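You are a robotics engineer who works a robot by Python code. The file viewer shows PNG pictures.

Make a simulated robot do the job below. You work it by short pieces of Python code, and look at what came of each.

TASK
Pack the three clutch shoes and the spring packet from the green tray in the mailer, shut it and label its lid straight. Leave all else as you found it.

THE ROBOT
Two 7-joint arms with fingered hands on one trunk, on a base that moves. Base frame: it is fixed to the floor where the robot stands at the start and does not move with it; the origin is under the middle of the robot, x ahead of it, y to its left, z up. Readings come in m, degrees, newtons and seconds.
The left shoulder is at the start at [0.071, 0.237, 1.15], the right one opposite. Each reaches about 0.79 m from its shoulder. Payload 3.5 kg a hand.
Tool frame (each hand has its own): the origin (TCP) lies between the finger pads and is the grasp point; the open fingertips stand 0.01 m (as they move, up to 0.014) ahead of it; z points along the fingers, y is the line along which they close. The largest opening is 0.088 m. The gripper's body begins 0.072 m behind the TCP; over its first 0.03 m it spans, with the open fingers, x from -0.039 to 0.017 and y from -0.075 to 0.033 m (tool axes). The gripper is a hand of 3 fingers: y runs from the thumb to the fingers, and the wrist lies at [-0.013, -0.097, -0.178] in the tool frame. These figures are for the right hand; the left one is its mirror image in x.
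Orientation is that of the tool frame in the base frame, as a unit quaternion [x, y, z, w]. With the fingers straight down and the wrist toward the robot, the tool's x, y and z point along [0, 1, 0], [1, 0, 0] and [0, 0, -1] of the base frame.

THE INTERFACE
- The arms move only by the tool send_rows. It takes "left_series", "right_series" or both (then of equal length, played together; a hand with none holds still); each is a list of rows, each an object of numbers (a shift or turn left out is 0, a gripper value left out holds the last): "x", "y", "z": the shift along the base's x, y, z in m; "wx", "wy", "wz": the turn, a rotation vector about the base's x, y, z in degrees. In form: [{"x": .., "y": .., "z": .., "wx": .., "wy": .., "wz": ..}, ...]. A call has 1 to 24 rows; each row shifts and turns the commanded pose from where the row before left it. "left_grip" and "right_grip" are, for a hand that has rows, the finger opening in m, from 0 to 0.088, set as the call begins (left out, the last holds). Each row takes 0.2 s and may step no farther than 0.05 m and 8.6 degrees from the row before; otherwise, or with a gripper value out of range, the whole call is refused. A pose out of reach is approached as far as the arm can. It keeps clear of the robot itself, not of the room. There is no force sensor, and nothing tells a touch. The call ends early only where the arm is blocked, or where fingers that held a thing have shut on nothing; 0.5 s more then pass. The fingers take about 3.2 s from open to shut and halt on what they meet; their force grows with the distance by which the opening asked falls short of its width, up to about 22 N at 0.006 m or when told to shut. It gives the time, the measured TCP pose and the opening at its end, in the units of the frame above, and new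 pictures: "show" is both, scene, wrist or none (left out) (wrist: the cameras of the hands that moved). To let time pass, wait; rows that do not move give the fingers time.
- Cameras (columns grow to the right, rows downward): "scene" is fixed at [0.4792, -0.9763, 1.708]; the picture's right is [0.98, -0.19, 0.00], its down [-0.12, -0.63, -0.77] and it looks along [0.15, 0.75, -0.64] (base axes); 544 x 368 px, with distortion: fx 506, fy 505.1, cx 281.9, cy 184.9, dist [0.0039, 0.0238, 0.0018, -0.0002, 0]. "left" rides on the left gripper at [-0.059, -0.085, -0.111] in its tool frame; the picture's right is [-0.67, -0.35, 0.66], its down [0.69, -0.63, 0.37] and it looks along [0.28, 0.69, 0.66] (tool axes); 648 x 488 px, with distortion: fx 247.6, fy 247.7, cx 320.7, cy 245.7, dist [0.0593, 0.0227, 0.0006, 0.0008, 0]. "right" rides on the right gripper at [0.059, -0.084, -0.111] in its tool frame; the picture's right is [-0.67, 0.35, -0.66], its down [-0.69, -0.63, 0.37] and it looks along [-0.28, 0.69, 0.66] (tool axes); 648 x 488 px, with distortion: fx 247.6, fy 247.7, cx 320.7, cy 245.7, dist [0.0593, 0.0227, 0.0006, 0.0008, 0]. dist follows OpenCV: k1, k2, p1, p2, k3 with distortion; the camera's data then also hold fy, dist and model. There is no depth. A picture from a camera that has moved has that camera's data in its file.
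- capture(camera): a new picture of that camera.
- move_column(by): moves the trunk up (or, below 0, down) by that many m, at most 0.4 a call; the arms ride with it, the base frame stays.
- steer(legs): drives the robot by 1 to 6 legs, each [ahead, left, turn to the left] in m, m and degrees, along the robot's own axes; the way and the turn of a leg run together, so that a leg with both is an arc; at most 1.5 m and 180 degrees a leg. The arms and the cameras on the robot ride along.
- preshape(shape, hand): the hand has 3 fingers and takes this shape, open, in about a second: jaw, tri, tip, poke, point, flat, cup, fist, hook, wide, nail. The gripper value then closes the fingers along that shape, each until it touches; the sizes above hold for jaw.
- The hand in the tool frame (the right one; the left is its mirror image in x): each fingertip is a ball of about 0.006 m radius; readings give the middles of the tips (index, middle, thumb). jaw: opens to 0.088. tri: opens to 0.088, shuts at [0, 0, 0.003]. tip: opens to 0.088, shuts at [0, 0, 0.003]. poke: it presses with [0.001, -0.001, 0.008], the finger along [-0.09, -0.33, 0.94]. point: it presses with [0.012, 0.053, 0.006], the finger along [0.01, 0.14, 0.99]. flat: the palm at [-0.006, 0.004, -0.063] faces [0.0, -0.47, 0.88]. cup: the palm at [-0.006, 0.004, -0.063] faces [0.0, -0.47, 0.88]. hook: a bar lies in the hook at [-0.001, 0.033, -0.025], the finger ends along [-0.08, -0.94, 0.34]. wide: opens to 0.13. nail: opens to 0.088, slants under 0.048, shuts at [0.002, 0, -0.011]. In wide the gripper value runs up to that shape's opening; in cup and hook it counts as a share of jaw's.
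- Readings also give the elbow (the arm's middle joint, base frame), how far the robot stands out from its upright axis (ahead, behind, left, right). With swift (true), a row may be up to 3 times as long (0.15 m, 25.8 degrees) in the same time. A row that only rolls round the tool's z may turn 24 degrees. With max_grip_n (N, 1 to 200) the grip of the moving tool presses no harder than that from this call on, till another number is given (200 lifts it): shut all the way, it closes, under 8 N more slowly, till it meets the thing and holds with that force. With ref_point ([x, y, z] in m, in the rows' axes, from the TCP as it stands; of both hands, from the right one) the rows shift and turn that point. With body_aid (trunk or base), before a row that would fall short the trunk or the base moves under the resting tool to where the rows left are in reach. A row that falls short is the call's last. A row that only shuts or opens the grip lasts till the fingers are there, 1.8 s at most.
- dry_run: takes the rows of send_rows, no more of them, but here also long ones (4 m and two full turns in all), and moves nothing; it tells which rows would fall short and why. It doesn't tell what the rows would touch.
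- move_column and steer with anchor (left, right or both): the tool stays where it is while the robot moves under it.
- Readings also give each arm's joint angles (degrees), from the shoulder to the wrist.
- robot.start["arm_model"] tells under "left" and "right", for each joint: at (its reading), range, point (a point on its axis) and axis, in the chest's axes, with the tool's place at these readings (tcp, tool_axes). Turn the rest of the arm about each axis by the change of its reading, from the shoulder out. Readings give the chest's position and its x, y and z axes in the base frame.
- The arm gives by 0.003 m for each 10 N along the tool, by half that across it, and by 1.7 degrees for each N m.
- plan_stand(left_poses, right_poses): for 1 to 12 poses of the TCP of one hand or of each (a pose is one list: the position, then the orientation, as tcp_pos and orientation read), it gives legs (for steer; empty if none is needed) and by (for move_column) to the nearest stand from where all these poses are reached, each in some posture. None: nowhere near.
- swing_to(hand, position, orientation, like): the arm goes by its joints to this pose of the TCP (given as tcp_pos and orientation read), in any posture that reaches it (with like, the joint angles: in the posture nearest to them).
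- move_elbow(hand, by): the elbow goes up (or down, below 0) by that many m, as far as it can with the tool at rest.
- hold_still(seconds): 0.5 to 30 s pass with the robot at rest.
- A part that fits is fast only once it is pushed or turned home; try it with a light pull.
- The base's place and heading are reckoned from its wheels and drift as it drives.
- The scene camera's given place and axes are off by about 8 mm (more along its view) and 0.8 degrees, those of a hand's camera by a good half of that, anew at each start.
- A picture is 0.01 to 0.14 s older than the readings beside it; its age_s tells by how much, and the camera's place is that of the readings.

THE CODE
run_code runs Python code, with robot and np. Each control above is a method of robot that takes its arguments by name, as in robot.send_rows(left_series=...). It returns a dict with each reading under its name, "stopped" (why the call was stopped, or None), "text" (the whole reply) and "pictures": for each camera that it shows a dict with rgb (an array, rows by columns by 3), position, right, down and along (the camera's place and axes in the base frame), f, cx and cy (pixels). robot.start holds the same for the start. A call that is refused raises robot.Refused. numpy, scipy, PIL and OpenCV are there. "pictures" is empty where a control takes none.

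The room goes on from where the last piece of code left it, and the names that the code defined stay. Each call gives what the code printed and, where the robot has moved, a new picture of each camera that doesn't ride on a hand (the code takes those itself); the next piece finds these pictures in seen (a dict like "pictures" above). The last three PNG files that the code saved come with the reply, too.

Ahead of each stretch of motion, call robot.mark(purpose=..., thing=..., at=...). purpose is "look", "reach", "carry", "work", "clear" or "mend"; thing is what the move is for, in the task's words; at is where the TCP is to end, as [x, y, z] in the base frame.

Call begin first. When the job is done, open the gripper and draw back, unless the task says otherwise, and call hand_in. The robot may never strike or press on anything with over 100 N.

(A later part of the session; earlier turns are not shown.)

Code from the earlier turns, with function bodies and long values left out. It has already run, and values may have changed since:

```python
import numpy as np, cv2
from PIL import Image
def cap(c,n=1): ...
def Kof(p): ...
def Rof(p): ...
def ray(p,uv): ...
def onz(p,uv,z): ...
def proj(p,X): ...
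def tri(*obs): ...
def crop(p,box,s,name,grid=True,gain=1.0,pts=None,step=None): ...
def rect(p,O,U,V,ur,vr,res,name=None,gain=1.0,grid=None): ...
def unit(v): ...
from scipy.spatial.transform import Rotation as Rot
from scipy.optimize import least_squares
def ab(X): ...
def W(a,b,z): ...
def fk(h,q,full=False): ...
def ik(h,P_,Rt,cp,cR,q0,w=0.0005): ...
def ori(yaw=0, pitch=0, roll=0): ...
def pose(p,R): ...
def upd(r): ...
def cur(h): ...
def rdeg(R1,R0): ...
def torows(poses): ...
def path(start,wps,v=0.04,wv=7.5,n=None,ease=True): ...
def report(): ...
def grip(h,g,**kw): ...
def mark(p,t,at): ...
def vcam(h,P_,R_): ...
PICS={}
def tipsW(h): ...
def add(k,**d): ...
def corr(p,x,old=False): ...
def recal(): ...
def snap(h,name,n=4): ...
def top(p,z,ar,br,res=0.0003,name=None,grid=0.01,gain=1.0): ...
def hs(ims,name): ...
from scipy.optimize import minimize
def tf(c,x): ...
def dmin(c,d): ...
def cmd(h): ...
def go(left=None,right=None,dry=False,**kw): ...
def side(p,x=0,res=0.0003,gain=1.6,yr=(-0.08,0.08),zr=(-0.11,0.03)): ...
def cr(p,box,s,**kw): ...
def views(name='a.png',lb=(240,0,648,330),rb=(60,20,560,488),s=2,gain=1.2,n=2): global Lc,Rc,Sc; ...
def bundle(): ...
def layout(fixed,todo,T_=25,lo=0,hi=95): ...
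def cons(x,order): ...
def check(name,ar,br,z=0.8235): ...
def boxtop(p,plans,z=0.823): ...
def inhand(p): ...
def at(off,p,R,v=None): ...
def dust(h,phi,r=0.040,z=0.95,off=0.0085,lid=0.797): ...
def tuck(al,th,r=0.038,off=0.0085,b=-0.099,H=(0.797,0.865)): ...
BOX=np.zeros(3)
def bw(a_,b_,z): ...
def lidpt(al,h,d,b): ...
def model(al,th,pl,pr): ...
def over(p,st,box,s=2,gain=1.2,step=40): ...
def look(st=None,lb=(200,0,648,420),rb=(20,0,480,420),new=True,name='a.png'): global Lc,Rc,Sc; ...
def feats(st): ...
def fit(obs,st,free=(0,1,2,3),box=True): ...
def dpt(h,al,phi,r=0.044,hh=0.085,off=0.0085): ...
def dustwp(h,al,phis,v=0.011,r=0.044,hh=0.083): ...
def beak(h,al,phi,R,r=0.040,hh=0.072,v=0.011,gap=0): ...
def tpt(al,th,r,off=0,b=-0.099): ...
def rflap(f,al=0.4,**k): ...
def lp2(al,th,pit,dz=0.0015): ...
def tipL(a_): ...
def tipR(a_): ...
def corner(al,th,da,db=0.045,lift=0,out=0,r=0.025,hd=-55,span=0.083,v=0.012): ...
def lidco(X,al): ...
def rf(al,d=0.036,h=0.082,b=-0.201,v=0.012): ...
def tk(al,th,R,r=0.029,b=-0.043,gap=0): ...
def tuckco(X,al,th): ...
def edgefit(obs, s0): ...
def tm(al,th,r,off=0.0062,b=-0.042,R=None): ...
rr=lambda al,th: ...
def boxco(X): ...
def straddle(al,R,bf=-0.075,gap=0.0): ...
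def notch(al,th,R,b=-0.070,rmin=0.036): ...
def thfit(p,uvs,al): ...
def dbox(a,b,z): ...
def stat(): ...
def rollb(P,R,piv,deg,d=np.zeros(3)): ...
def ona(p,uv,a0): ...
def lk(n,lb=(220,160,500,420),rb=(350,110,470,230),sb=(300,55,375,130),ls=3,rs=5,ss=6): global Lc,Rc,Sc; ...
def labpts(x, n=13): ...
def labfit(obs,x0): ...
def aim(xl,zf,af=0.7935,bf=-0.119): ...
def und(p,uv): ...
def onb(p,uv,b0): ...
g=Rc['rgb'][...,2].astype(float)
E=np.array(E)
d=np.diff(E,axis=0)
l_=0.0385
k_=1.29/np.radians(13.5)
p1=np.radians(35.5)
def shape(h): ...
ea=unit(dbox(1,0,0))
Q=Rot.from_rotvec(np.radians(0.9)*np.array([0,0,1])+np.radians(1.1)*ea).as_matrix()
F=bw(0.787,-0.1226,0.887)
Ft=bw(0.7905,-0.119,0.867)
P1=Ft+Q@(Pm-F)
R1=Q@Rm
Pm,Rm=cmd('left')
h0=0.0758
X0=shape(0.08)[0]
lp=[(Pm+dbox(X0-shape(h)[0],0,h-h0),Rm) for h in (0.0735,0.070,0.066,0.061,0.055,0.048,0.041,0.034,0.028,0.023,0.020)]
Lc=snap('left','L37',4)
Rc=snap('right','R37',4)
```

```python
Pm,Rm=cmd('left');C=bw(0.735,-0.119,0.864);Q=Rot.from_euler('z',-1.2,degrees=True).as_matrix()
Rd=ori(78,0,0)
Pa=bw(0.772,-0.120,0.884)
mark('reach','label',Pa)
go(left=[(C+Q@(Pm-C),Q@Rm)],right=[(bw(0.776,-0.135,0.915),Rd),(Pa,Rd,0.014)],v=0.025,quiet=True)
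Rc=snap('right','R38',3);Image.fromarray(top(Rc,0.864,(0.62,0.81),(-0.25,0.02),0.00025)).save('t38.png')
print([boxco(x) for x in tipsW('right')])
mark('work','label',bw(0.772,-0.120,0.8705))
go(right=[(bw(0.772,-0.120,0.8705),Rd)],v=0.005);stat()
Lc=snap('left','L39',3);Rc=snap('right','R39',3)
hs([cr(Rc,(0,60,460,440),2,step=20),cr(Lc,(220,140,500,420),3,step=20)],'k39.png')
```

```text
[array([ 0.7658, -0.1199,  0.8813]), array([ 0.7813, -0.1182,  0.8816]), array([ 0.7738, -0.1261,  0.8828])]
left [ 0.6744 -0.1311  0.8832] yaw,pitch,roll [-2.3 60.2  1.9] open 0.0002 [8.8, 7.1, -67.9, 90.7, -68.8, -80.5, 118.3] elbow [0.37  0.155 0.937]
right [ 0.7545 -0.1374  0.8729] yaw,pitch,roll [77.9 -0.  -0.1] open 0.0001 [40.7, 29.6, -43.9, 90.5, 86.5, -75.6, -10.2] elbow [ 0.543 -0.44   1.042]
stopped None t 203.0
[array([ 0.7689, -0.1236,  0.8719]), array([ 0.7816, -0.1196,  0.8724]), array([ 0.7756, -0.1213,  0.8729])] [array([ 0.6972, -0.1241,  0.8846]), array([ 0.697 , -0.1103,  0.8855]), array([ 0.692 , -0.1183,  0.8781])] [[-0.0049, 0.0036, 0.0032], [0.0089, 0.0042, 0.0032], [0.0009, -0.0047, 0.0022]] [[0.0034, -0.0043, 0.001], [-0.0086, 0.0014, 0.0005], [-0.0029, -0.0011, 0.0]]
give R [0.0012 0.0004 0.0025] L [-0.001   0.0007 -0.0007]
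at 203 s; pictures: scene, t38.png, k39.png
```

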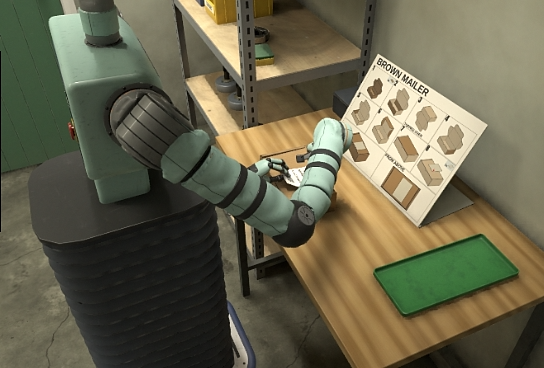

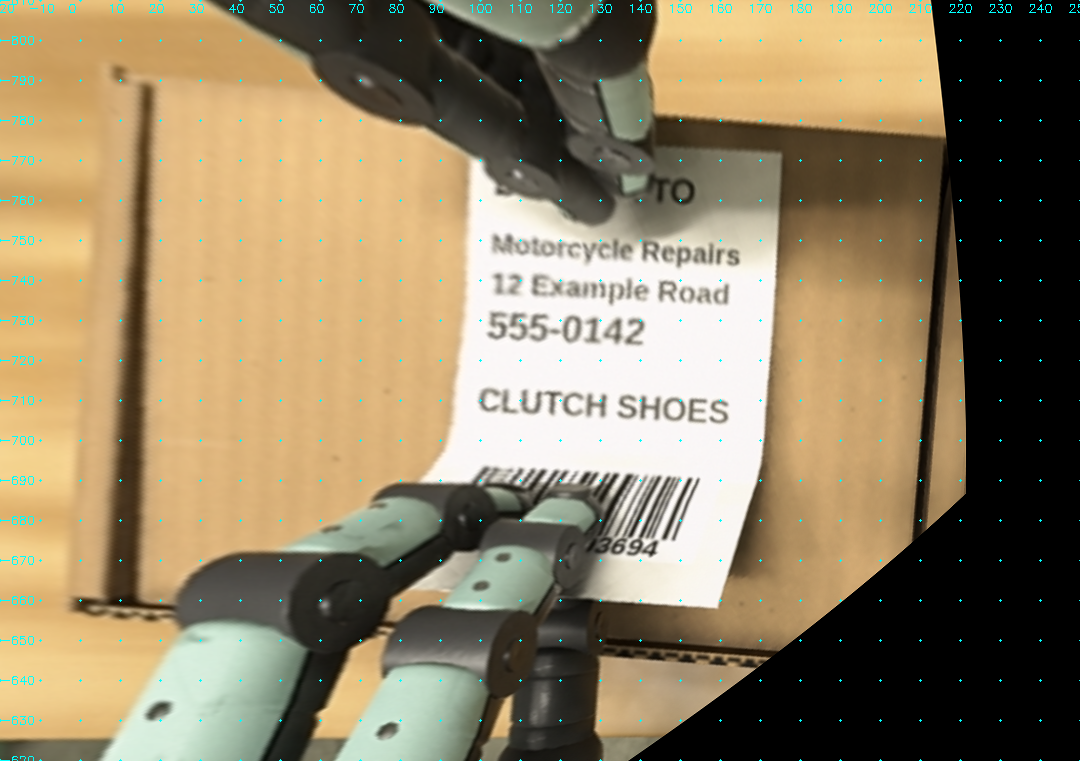

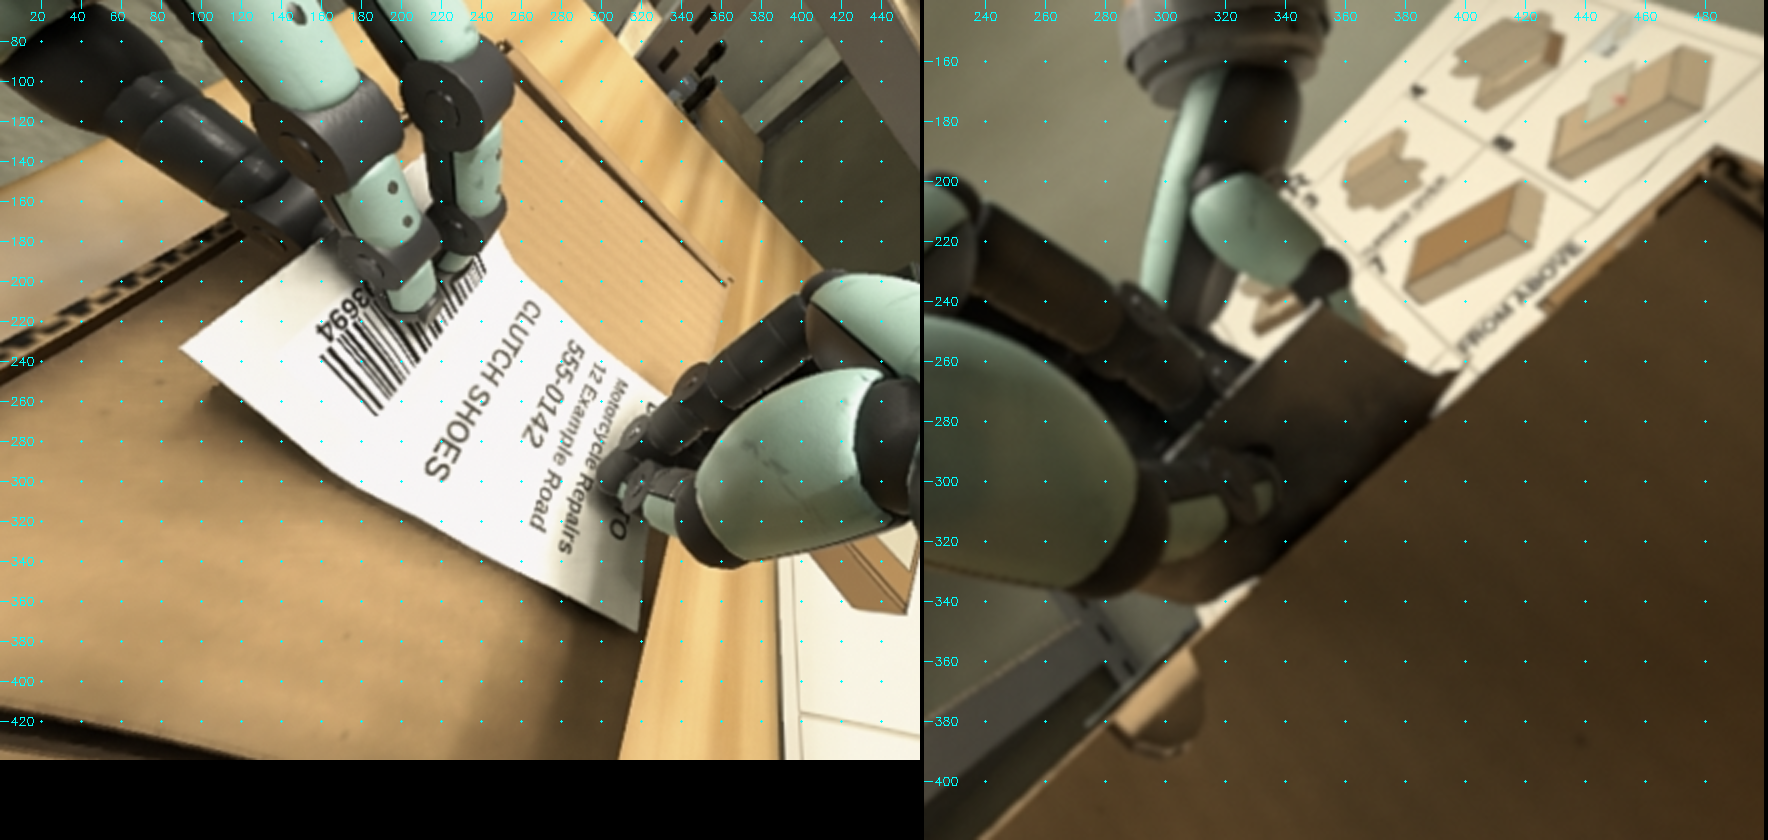

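```python
Pm,Rm=cmd('left')
lp=[(Pm+dbox(a_,0,z_),Rm) for a_,z_ in ((0.0005,0.002),(0.001,0.005),(0,0.007),(-0.005,0.009),(-0.014,0.011),(-0.026,0.013),(-0.038,0.016))]
Pend=W(0.60,0.09,0.99);Rend=ori(-15,45,0)
rest=path(lp[-1],[(W(0.62,-0.07,0.94),ori(-6,56,1)),(Pend,Rend)],0.03,7.5)[1:]
go(left=lp+list(rest),raw=True,dry=True)
mark('clear','label',lp[-1][0])
go(left=lp,raw=True,left_grip=0.014)
Lc=snap('left','L40',3);Rc=snap('right','R40',3)
hs([cr(Rc,(0,60,460,440),2,step=20),cr(Lc,(220,140,500,420),3,step=20)],'k40.png')
```

```text
17 rows; left hand would fall short: row 15, 16, 17 (row 15: joint 4 at its end (1 is at the shoulder); short by 0.014 m and 1.0 degrees; another posture of the arm reaches the last pose; with body_aid the robot looks for a place from which the rows are in reach)
left fingertips at the last pose, as now bent (base frame): [[0.569, 0.218, 0.991], [0.57, 0.232, 0.991], [0.562, 0.223, 0.985]]
left [ 0.637  -0.1293  0.899 ] yaw,pitch,roll [-2.2 60.3  1.7] open 0.0151 [4.1, 8.6, -70.8, 97.5, -70.5, -82.6, 114.9] elbow [0.344 0.165 0.936]
right [ 0.7522 -0.1359  0.8736] yaw,pitch,roll [78.   0.1 -0.3] open 0.0001 [40.5, 29.6, -43.9, 90.9, 86.2, -75.3, -10.2] elbow [ 0.541 -0.44   1.039]
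stopped None t 205.5
at 206 s; pictures: scene, k40.png
```

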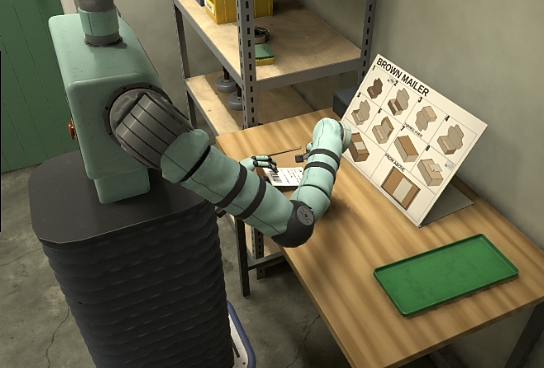

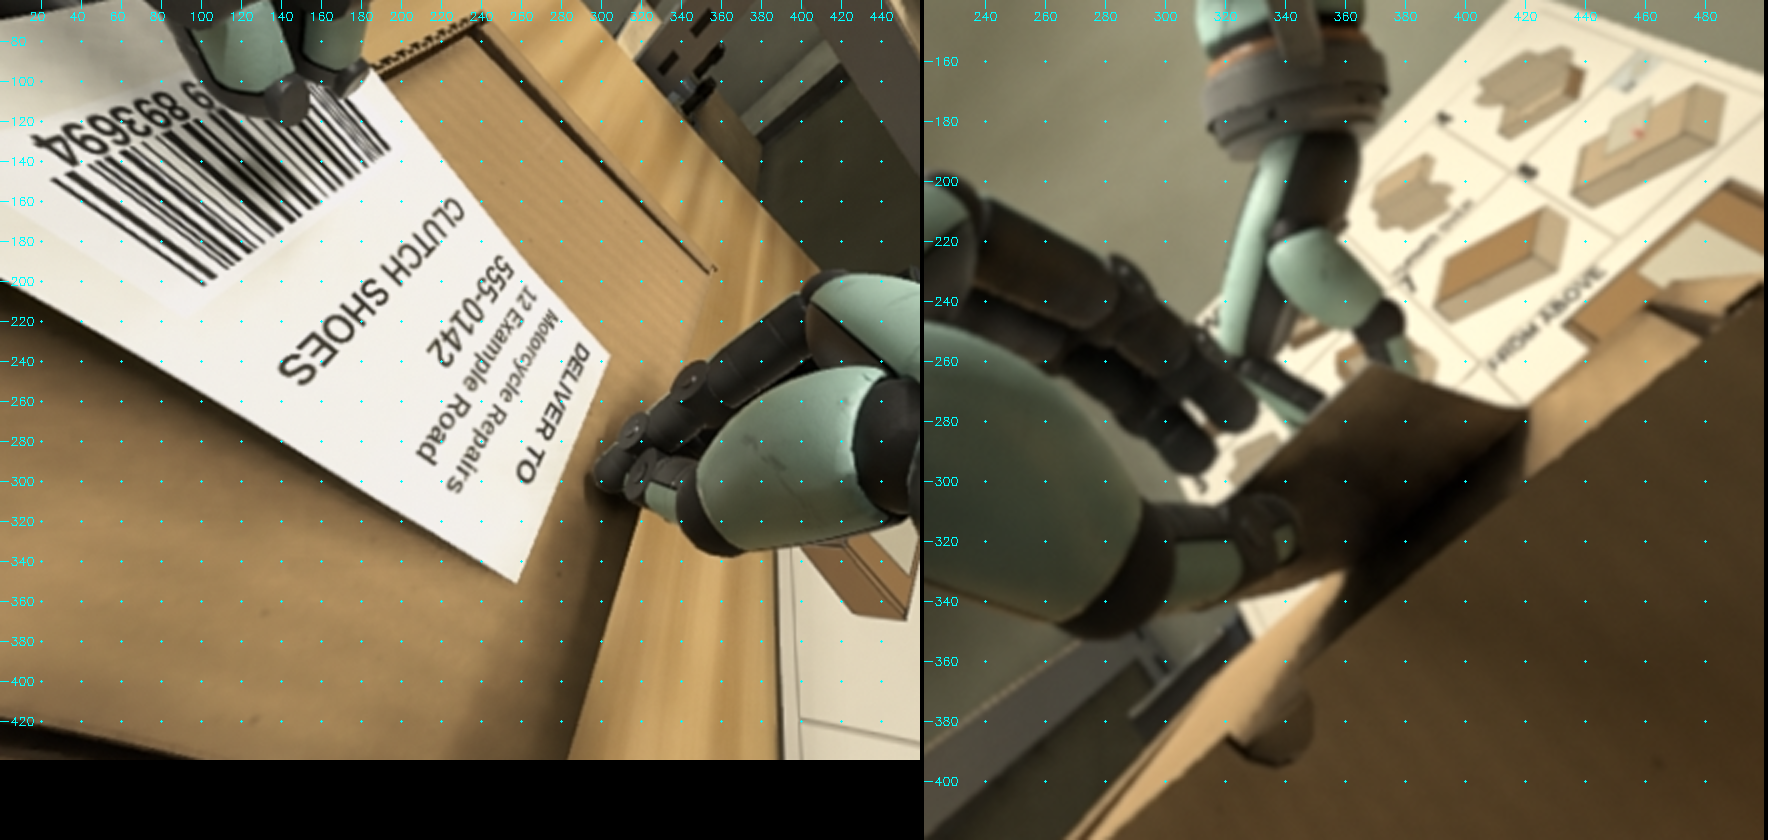

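```python
stat()
Sc=snap('scene','S40',6)
Image.fromarray(cr(Rc,(0,0,648,488),2,step=20)).save('r40.png')
q=dict(Lc);q['rgb']=(np.clip(Lc['rgb']/255.,0,1)**0.55*255)
q2=dict(PICS['L39']);q2['rgb']=(np.clip(q2['rgb']/255.,0,1)**0.55*255)
q3=dict(PICS['L37']);q3['rgb']=(np.clip(q3['rgb']/255.,0,1)**0.55*255)
hs([cr(x,(240,140,560,488),2,step=20) for x in (q3,q2,q)],'l40.png')
Image.fromarray(cr(Sc,(230,120,350,220),8,step=10)).save('s40.png')
```

```text
[array([ 0.7648, -0.1215,  0.8729]), array([ 0.7797, -0.1182,  0.8728]), array([ 0.7725, -0.1183,  0.8743])] [array([ 0.6641, -0.1252,  0.909 ]), array([ 0.6642, -0.1111,  0.9084]), array([ 0.6496, -0.121 ,  0.8853])] [[-0.0049, 0.0132, 0.0026], [0.0091, 0.0126, 0.0037], [-0.001, -0.0146, 0.002]] [[0.0052, -0.0038, 0.0007], [-0.0091, 0.0015, 0.0009], [-0.002, 0.0005, -0.0007]]
give R [-0.0015  0.0007  0.0038] L [-0.0006 -0.0009 -0.001 ]
at 206 s; pictures: scene, r40.png, l40.png, s40.png
```

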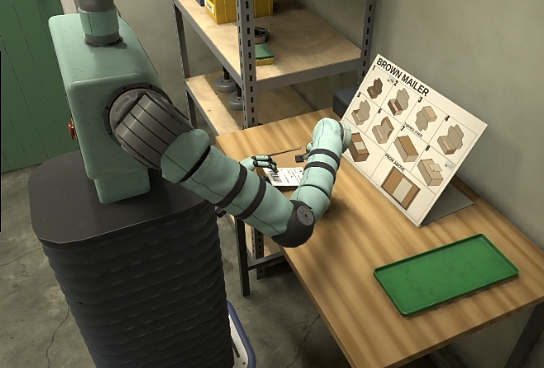

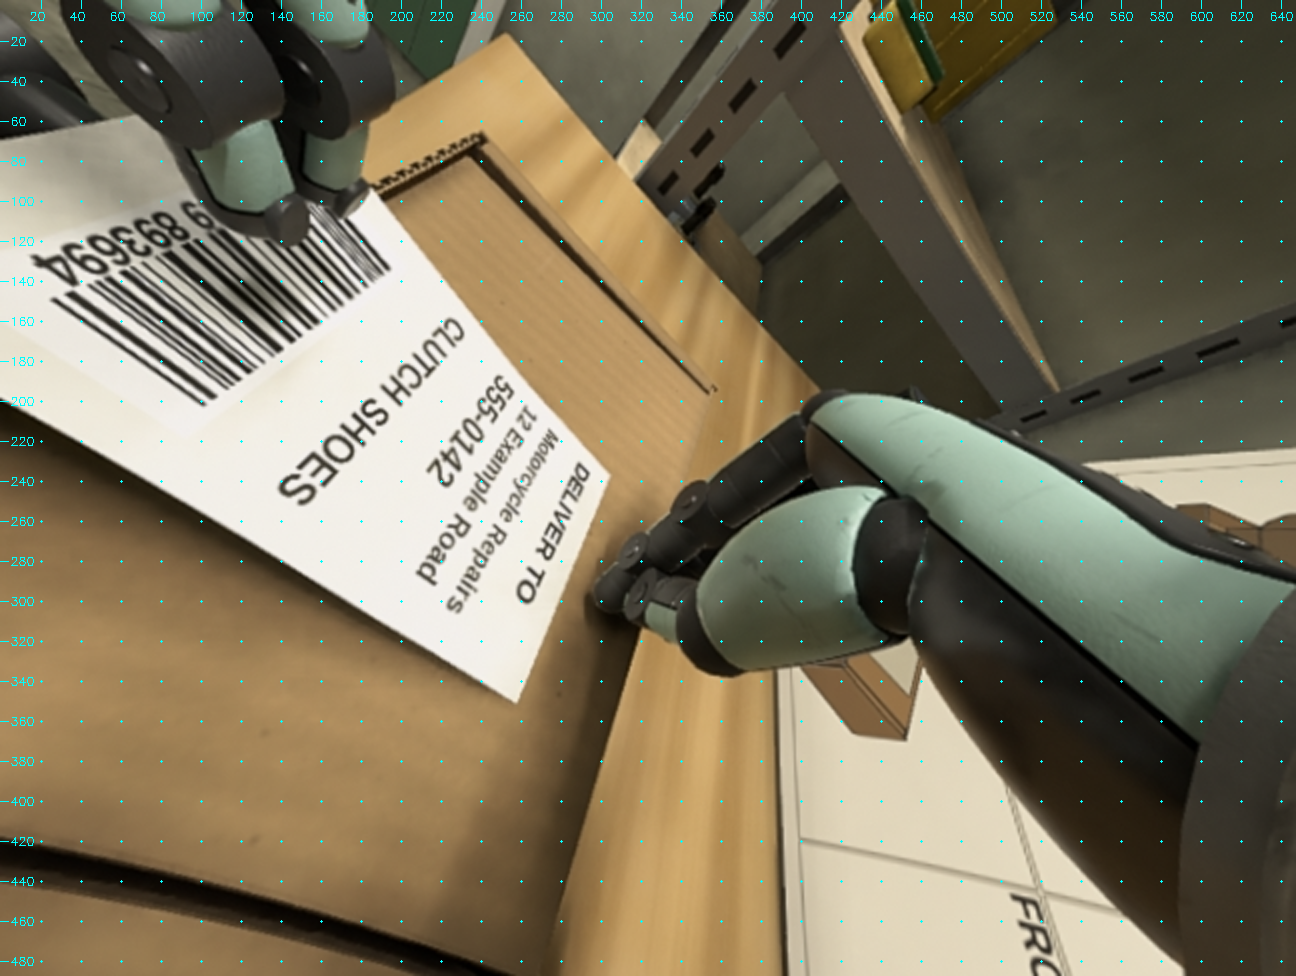

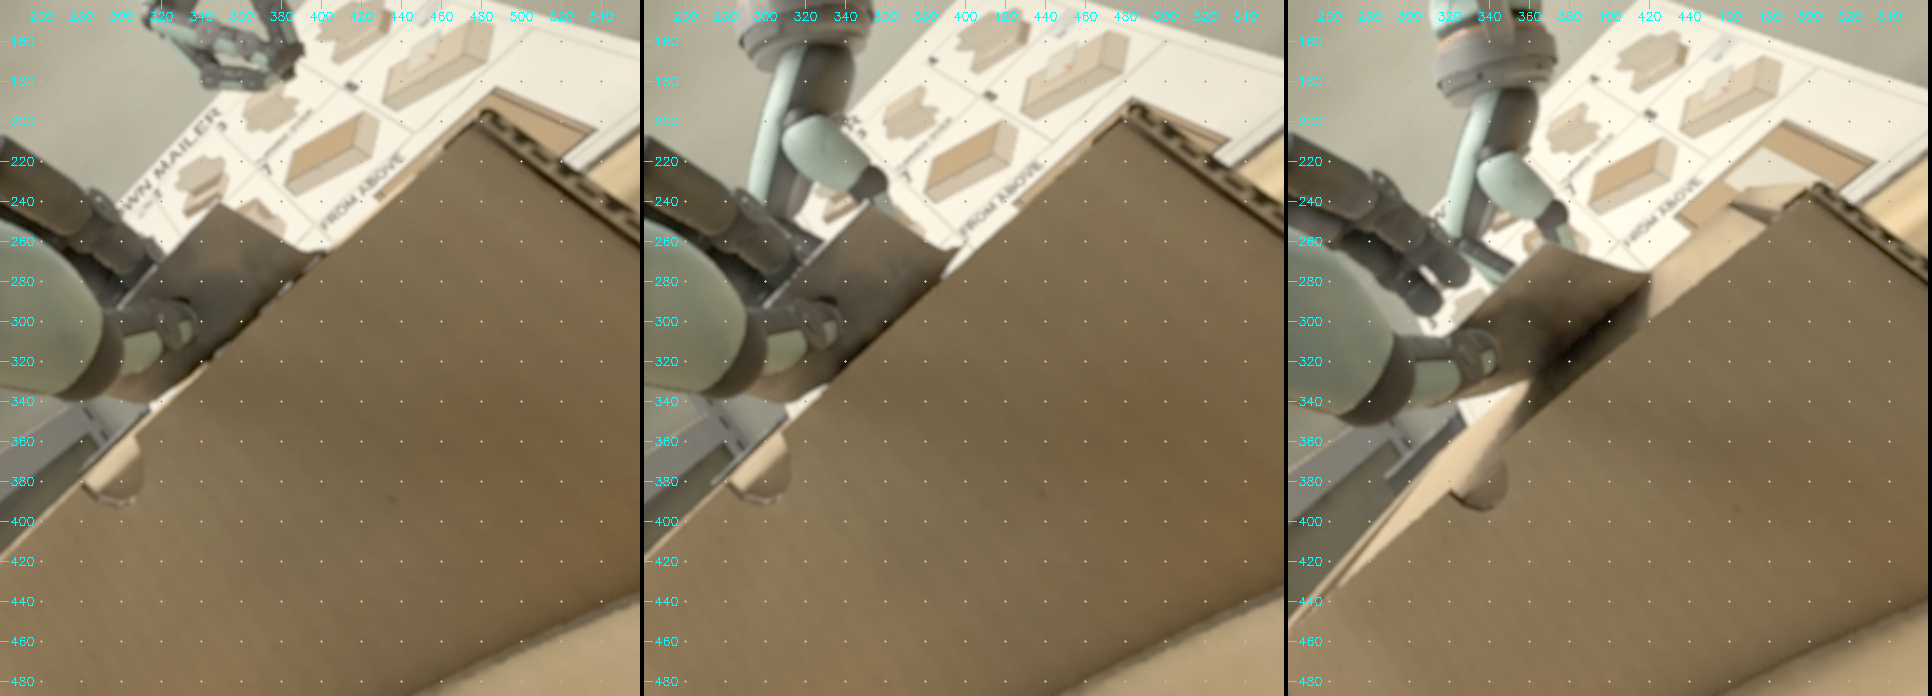

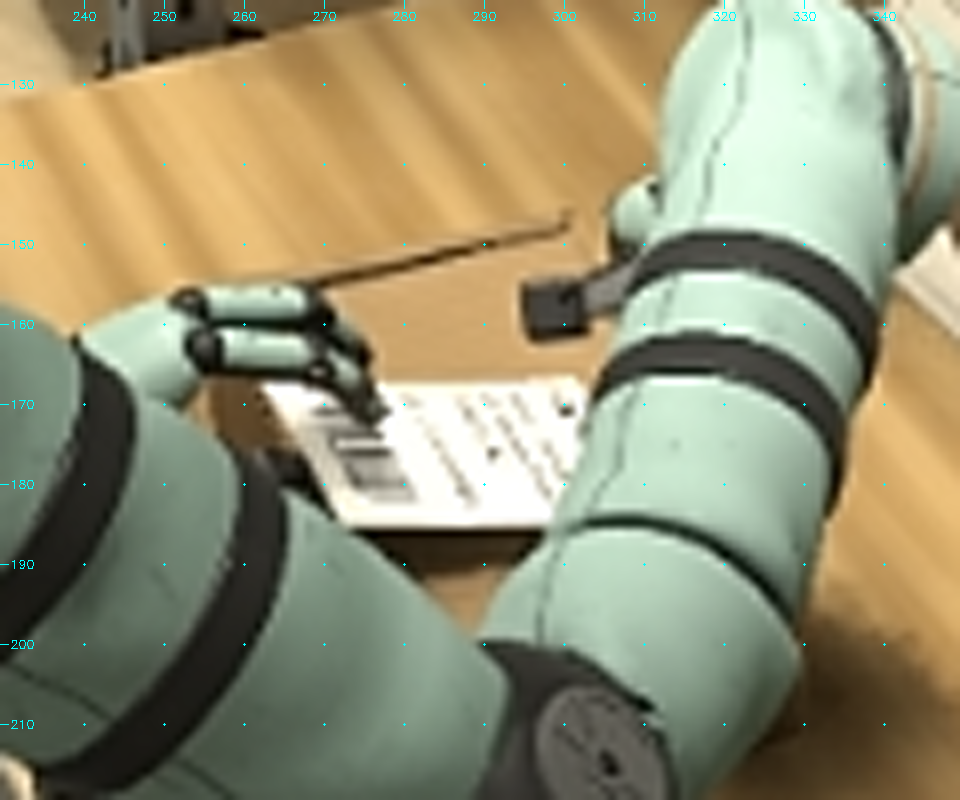

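```python
def boxfit2(obs,lines):
    x0=BOX.copy()
    def f(x):
        BOX[:]=x;F=feats((90,90,90,90));r=[proj(p,F[k])[0]-uv for p,k,uv in obs]
        r+=[[1500*(boxco(onz(p,uv,z))[i]-val)] for p,uv,z,i,val in lines]
        return np.concatenate(r)
    s=least_squares(f,x0,x_scale=[.001,.001,.01],loss='soft_l1',f_scale=2);print(np.round(f(s.x),1),BOX[:2],np.degrees(BOX[2]))
R39=PICS['R39'];L39=PICS['L39']
print('before',[boxco(onz(R39,u,0.864)) for u in ((366,199),(310,440),(330,335),(0,418),(100,440),(254,79),(318.5,376))])
print('now   ',[boxco(onz(Rc,u,0.864)) for u in ((358.5,191.5),(285,435),(320,320),(0,440),(190,486),(243,65),(258,351),(305.5,237))])
print('L FR',ona(L39,(483,187),ab(bw(0.664,-0.208,0))[0]))
hs([top(x,0.864,(0.61,0.81),(-0.24,0.01),0.0003) for x in (R39,Rc)],'t40.png')
```

```text
before [array([0.8011, 0.0112, 0.864 ]), array([ 0.8   , -0.1808,  0.864 ]), array([ 0.7974, -0.1315,  0.864 ]), array([ 0.6987, -0.1974,  0.864 ]), array([ 0.7213, -0.1981,  0.864 ]), array([0.6658, 0.0127, 0.864 ]), array([ 0.7961, -0.155 ,  0.864 ])]
now    [array([0.7887, 0.0142, 0.864 ]), array([ 0.784 , -0.1812,  0.864 ]), array([ 0.7859, -0.1252,  0.864 ]), array([ 0.7008, -0.1994,  0.864 ]), array([ 0.7521, -0.2015,  0.864 ]), array([0.6532, 0.0164, 0.864 ]), array([ 0.7556, -0.157 ,  0.864 ]), array([ 0.7552, -0.0792,  0.864 ])]
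L FR [ 0.6396 -0.2168  0.8665]
at 206 s; pictures: t40.png
```

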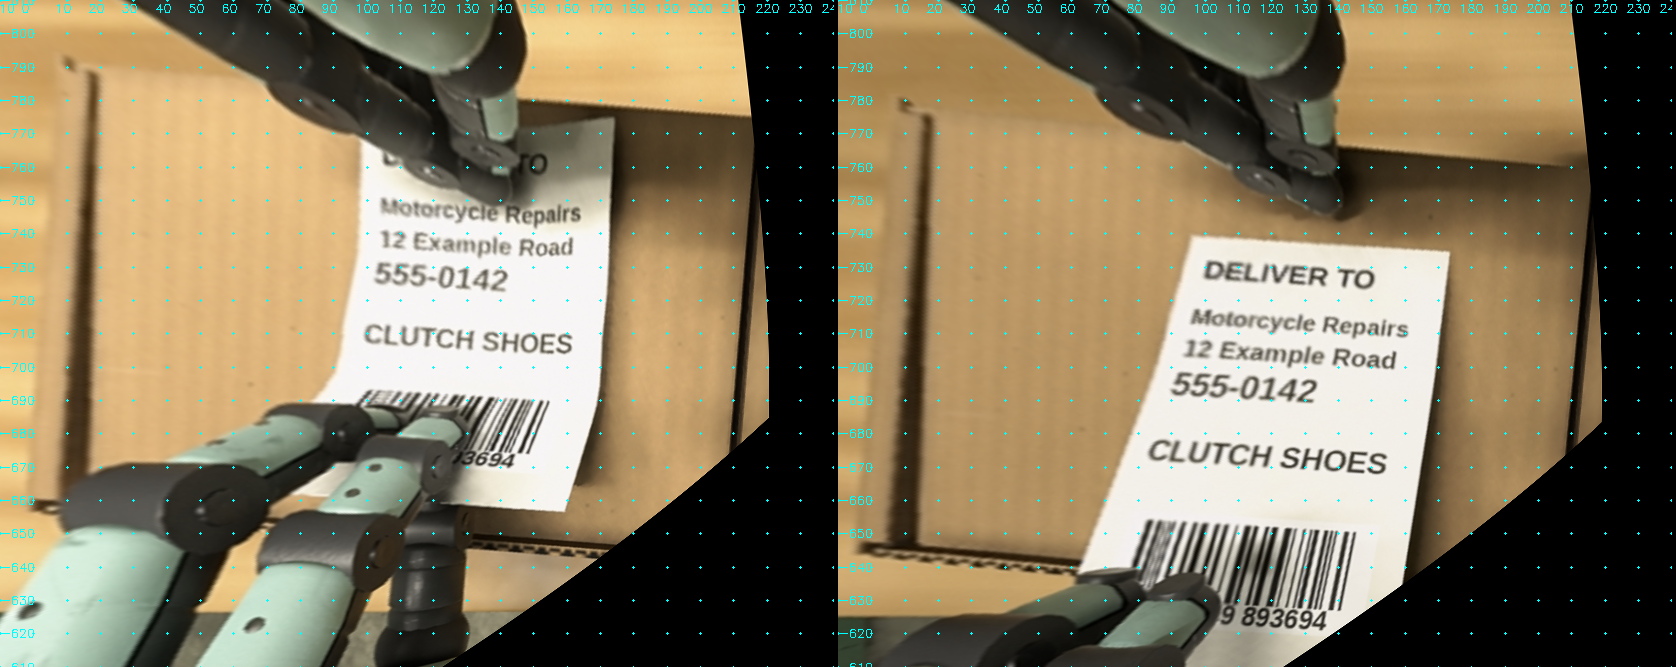

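```python
boxfit2([(Rc,'BL',(358.5,191.5)),(Rc,'FL',(243,65)),(Lc,'FR',(503,229))],[(Rc,(285,435),0.864,0,0.7995),(Rc,(320,320),0.864,0,0.7995),(Rc,(0,440),0.864,1,-0.1978),(Rc,(190,486),0.864,1,-0.1978)])
Pm,Rm=cmd('left')
lp=[(Pm+dbox(a_,0,z_),Rm) for a_,z_ in ((0.004,-0.003),(0.007,-0.005),(0.008,-0.006))]
mark('mend','label',lp[-1][0])
go(left=lp,raw=True,quiet=True)
grip('left',0,max_grip_n=6)
Lc=snap('left','L41',3);Rc=snap('right','R41',3);stat()
q=dict(Lc);q['rgb']=(np.clip(Lc['rgb']/255.,0,1)**0.6*255)
hs([cr(Rc,(0,20,460,440),2,step=20),cr(q,(260,200,460,400),4,step=10)],'k41.png')
```

```text
[-0.3  3.9 -1.9  2.2 10.1  1.2 -0.3  0.4 -3.3 -4.5] [-0.0299 -0.0136] -5.650184171722357
opening 0.0044 [[-0.0051, 0.0028, 0.0022], [0.0088, 0.0026, 0.0016], [0.0002, -0.008, 0.0009]] None
[array([ 0.7787, -0.1204,  0.8729]), array([ 0.7935, -0.1167,  0.8728]), array([ 0.7863, -0.1169,  0.8743])] [array([ 0.6805, -0.1264,  0.8952]), array([ 0.6791, -0.1126,  0.8957]), array([ 0.6737, -0.1213,  0.8866])] [[-0.0051, 0.0028, 0.0022], [0.0088, 0.0026, 0.0016], [0.0002, -0.008, 0.0009]] [[0.0052, -0.0038, 0.0007], [-0.0091, 0.0015, 0.0009], [-0.002, 0.0005, -0.0007]]
give R [-0.0014  0.0008  0.0038] L [-0.0006  0.0001 -0.    ]
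at 208 s; pictures: scene, k41.png
```

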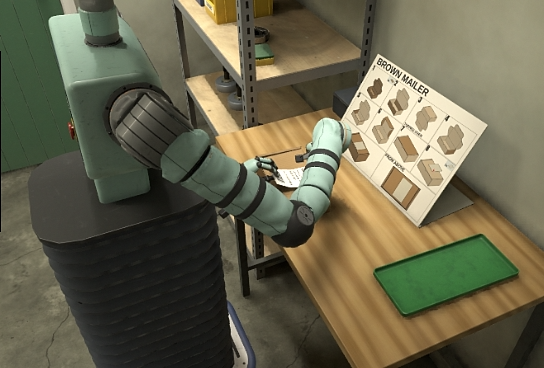

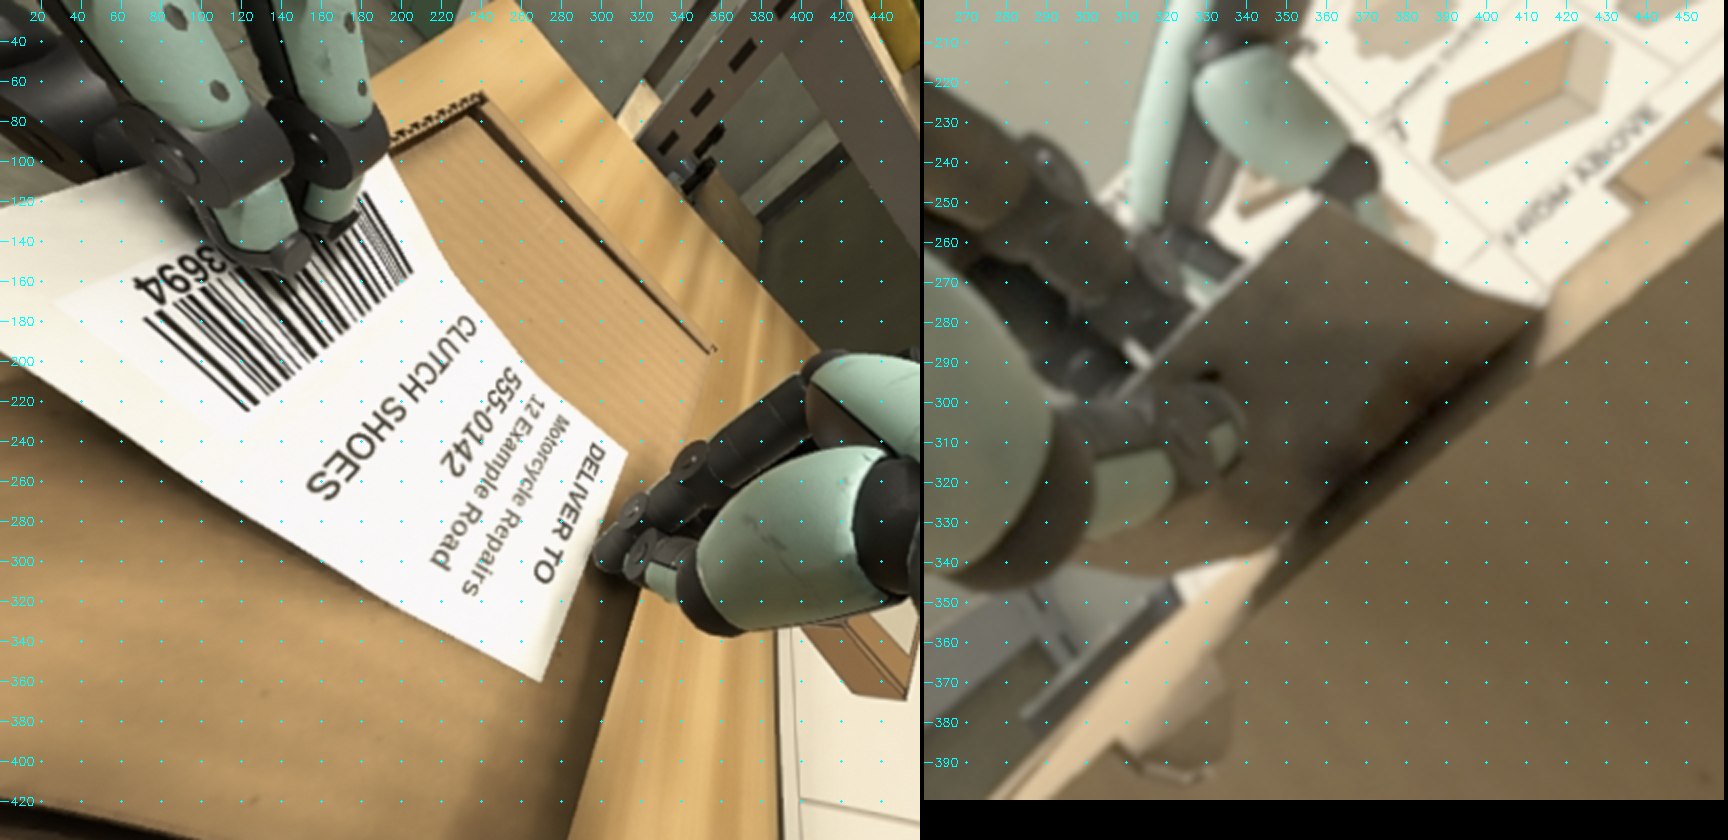

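```python
print([boxco(onz(Rc,u,0.8645)) for u in ((270.5,361),(313.5,245))],[boxco(onz(Rc,u,0.864)) for u in ((285,435),(320,320),(358.5,191.5),(243,65),(0,440),(190,486))])
Pu=cmd('right')[0]+dbox(-0.013,0,0.02)
mark('mend','label',Pu)
go(right=[(cmd('right')[0]+[0,0,0.012],Rd),(Pu,Rd)],v=0.012,quiet=True)
Rc=snap('right','R42',4);Lc=snap('left','L42',3)
def btop(p,z=0.864,res=0.00022):
    o=bw(0,0,z);return rect(p,o,-unit(dbox(0,1,0)),-unit(dbox(1,0,0)),(-0.025,0.22),(-0.815,-0.645),res,None,1.0,0.01)
Image.fromarray(btop(Rc)).save('t42.png')
```

```text
[array([ 0.7784, -0.1574,  0.8645]), array([ 0.7757, -0.0797,  0.8645])] [array([ 0.7994, -0.1797,  0.864 ]), array([ 0.7998, -0.1237,  0.864 ]), array([0.7991, 0.0157, 0.864 ]), array([0.6635, 0.0144, 0.864 ]), array([ 0.7167, -0.2   ,  0.864 ]), array([ 0.7681, -0.2008,  0.864 ])]
at 209 s; pictures: scene, t42.png
```

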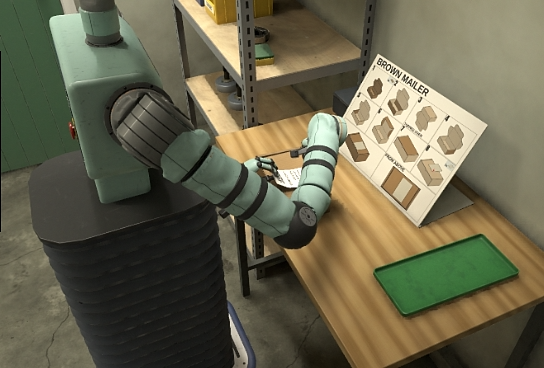

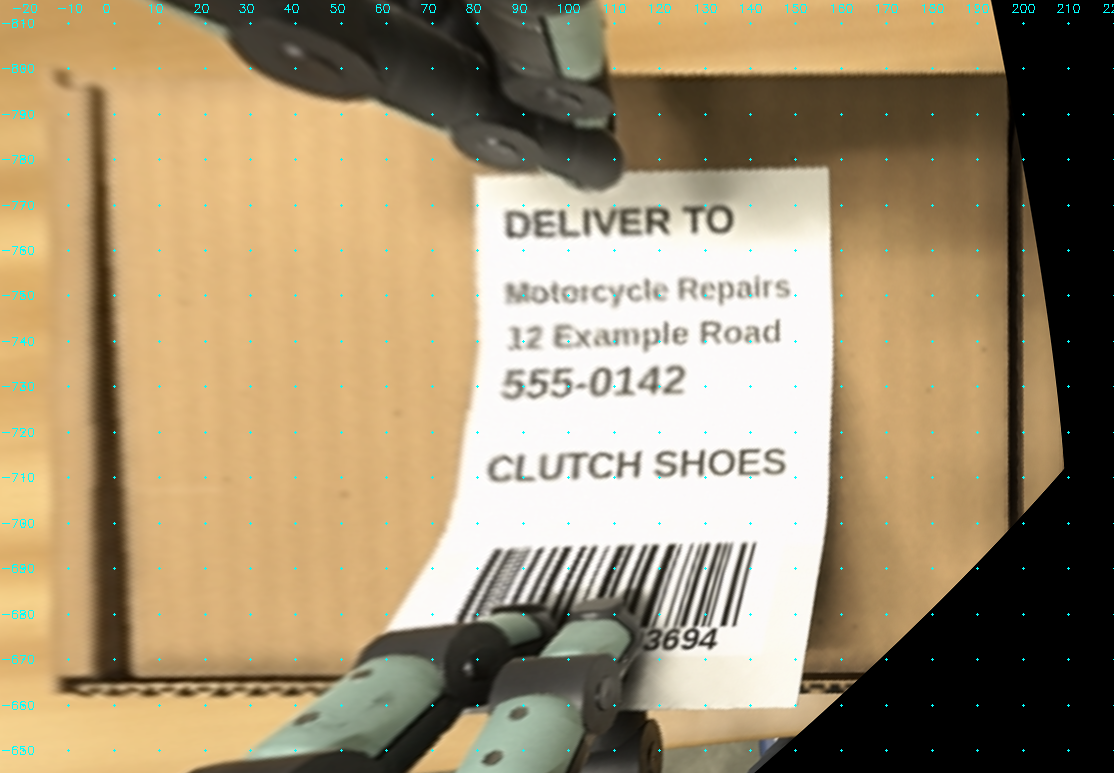

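```python
Pm,Rm=cmd('left');C=bw(0.7775,-0.1185,0.864);Q=Rot.from_euler('z',-1.3,degrees=True).as_matrix()
P2=C+Q@(Pm-C)+dbox(0.011,0,0);P2[2]=0.886
mark('mend','label',P2)
go(left=[(P2,Q@Rm)],v=0.004,quiet=True)
Rc=snap('right','R43',4);Lc=snap('left','L43',3);stat()
q=dict(Lc);q['rgb']=(np.clip(Lc['rgb']/255.,0,1)**0.6*255)
hs([btop(Rc),cr(q,(260,200,460,400),4,step=10)],'t43.png')
```

```text
[array([ 0.7673, -0.1161,  0.8867]), array([ 0.7831, -0.116 ,  0.8868]), array([ 0.7749, -0.1209,  0.889 ])] [array([ 0.6924, -0.1246,  0.8888]), array([ 0.6918, -0.11  ,  0.8889]), array([ 0.6865, -0.1196,  0.881 ])] [[-0.0051, 0.0031, 0.0028], [0.0095, 0.0027, 0.003], [-0.0001, -0.0067, 0.0018]] [[0.006, 0.0011, 0.0029], [-0.0097, 0.003, 0.0028], [-0.0021, -0.0028, 0.0006]]
give R [ 0.0005  0.001  -0.001 ] L [ 0.0007 -0.0004  0.0013]
at 211 s; pictures: scene, t43.png
```

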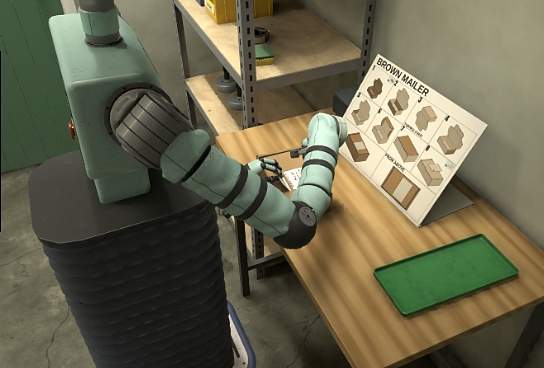

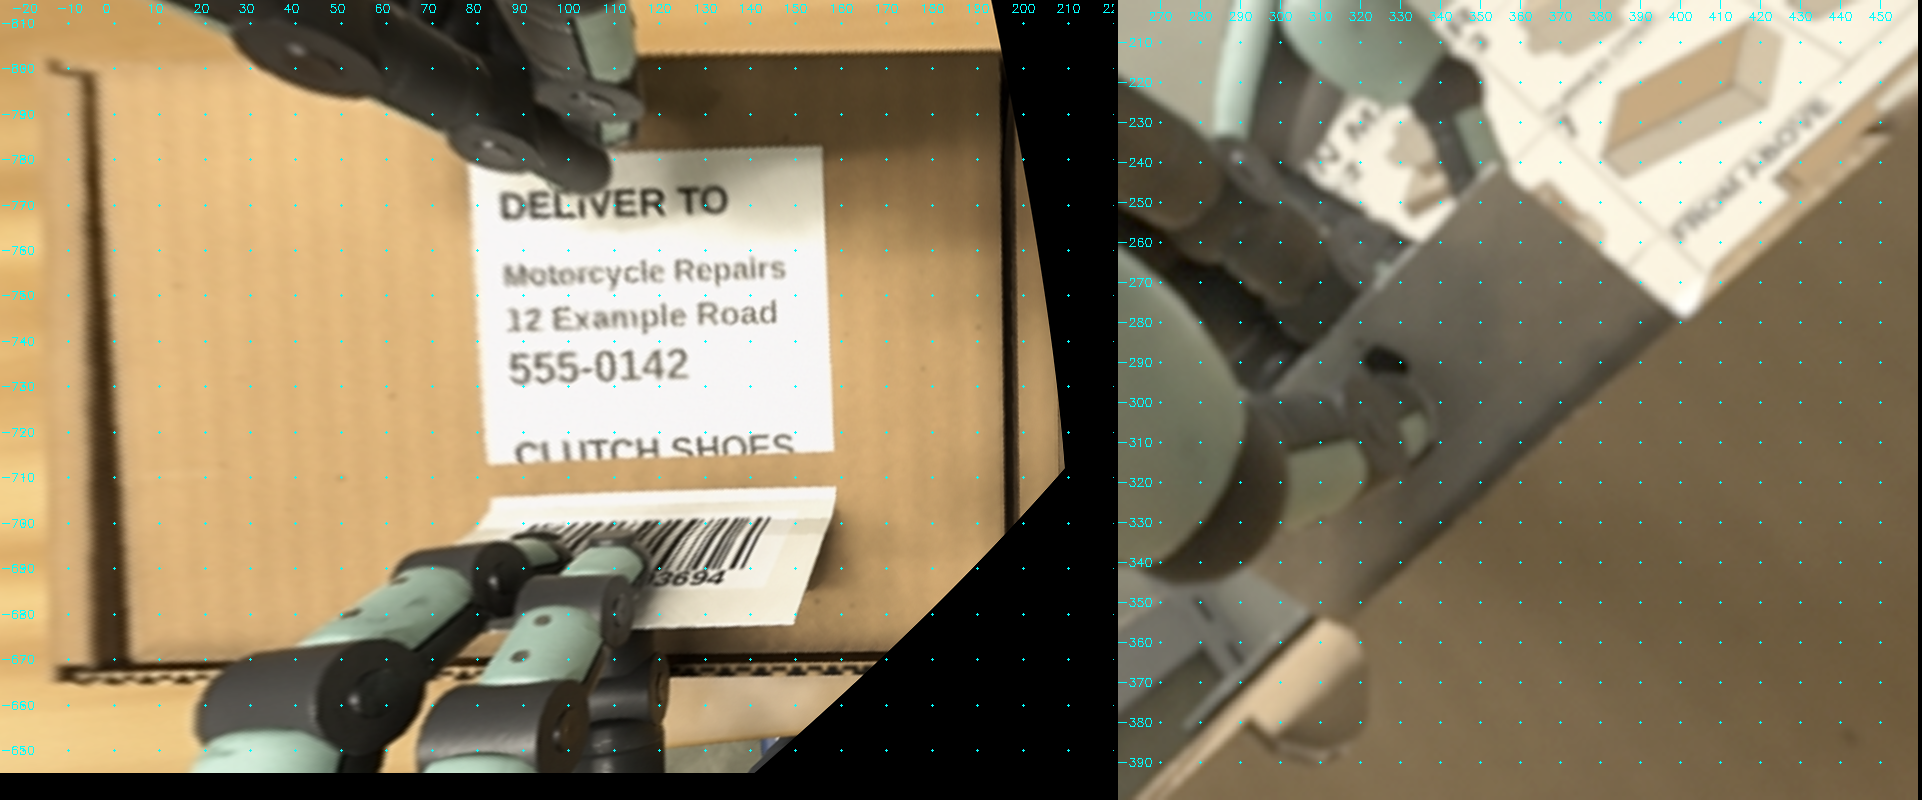

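```python
def uvof(x,y,res=0.00022): return (0.815-y*res,0.025-x*res)
def refit(rear,front,sideR):
    # points in the rectified picture
    pts=[(bw(*uvof(*u),0.864),0,0.799) for u in rear]+[(bw(*uvof(*u),0.864),0,0.6635) for u in front]+[(bw(*uvof(*u),0.864),1,-0.1995) for u in sideR]
    def f(x):
        BOX[:]=x;return [boxco(X)[i]-v for X,i,v in pts]
    s=least_squares(f,BOX.copy(),x_scale=[.001,.001,.01],gtol=1e-14);print(np.round(f(s.x),4),BOX[:2],np.degrees(BOX[2]))
refit([(660,54),(990,50),(150,66)],[(90,679),(390,675),(840,670)],[(1012,200),(1019,490)])
Pm,Rm=cmd('left');print(boxco(Pm))
Pk=bw(0.778,-0.200,0.8715)
mark('mend','mailer',Pk)
go(left=[(Pm+dbox(-0.006,0,0.003),Rm)],right=[(bw(0.777,-0.19,0.888),Rd),(Pk+[0,0,0.008],Rd,0.012),(Pk,Rd,0.005)],v=0.025,quiet=True)
b0=boxco(Pm)[1]
wp=[(bw(0.690,b0,0.900),Rm),(bw(0.706,b0,0.918),Rm),(bw(0.716,b0,0.935),Rm)]
mark('mend','label',wp[-1][0])
go(left=wp,v=0.007,max_grip_n=10,quiet=True);stat()
Rc=snap('right','R44',3);Lc=snap('left','L44',3)
q=dict(Lc);q['rgb']=(np.clip(Lc['rgb']/255.,0,1)**0.7*255)
hs([cr(Rc,(0,0,460,440),2,step=20),cr(q,(280,200,540,440),4,step=10)],'k44.png')
```

```text
[ 0.0003 -0.     -0.0005  0.0004  0.0002 -0.0003  0.0002 -0.0002] [-0.0263 -0.0129] -4.712188188986595
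[ 0.6838 -0.1194  0.8864]
[array([ 0.7735, -0.2026,  0.8728]), array([ 0.785 , -0.1989,  0.8731]), array([ 0.7803, -0.1994,  0.8753])] [array([ 0.7196, -0.1241,  0.9341]), array([ 0.721 , -0.1108,  0.9344]), array([ 0.7151, -0.1183,  0.9258])] [[-0.0044, 0.0009, 0.0015], [0.0088, 0.0017, 0.0031], [0.0012, -0.0086, 0.002]] [[0.0041, -0.0031, 0.0023], [-0.0068, 0.002, 0.002], [-0.0022, 0.0009, -0.0002]]
give R [ 0.0003 -0.0002  0.0037] L [ 0.0018  0.0002 -0.0006]
at 215 s; pictures: scene, k44.png
```

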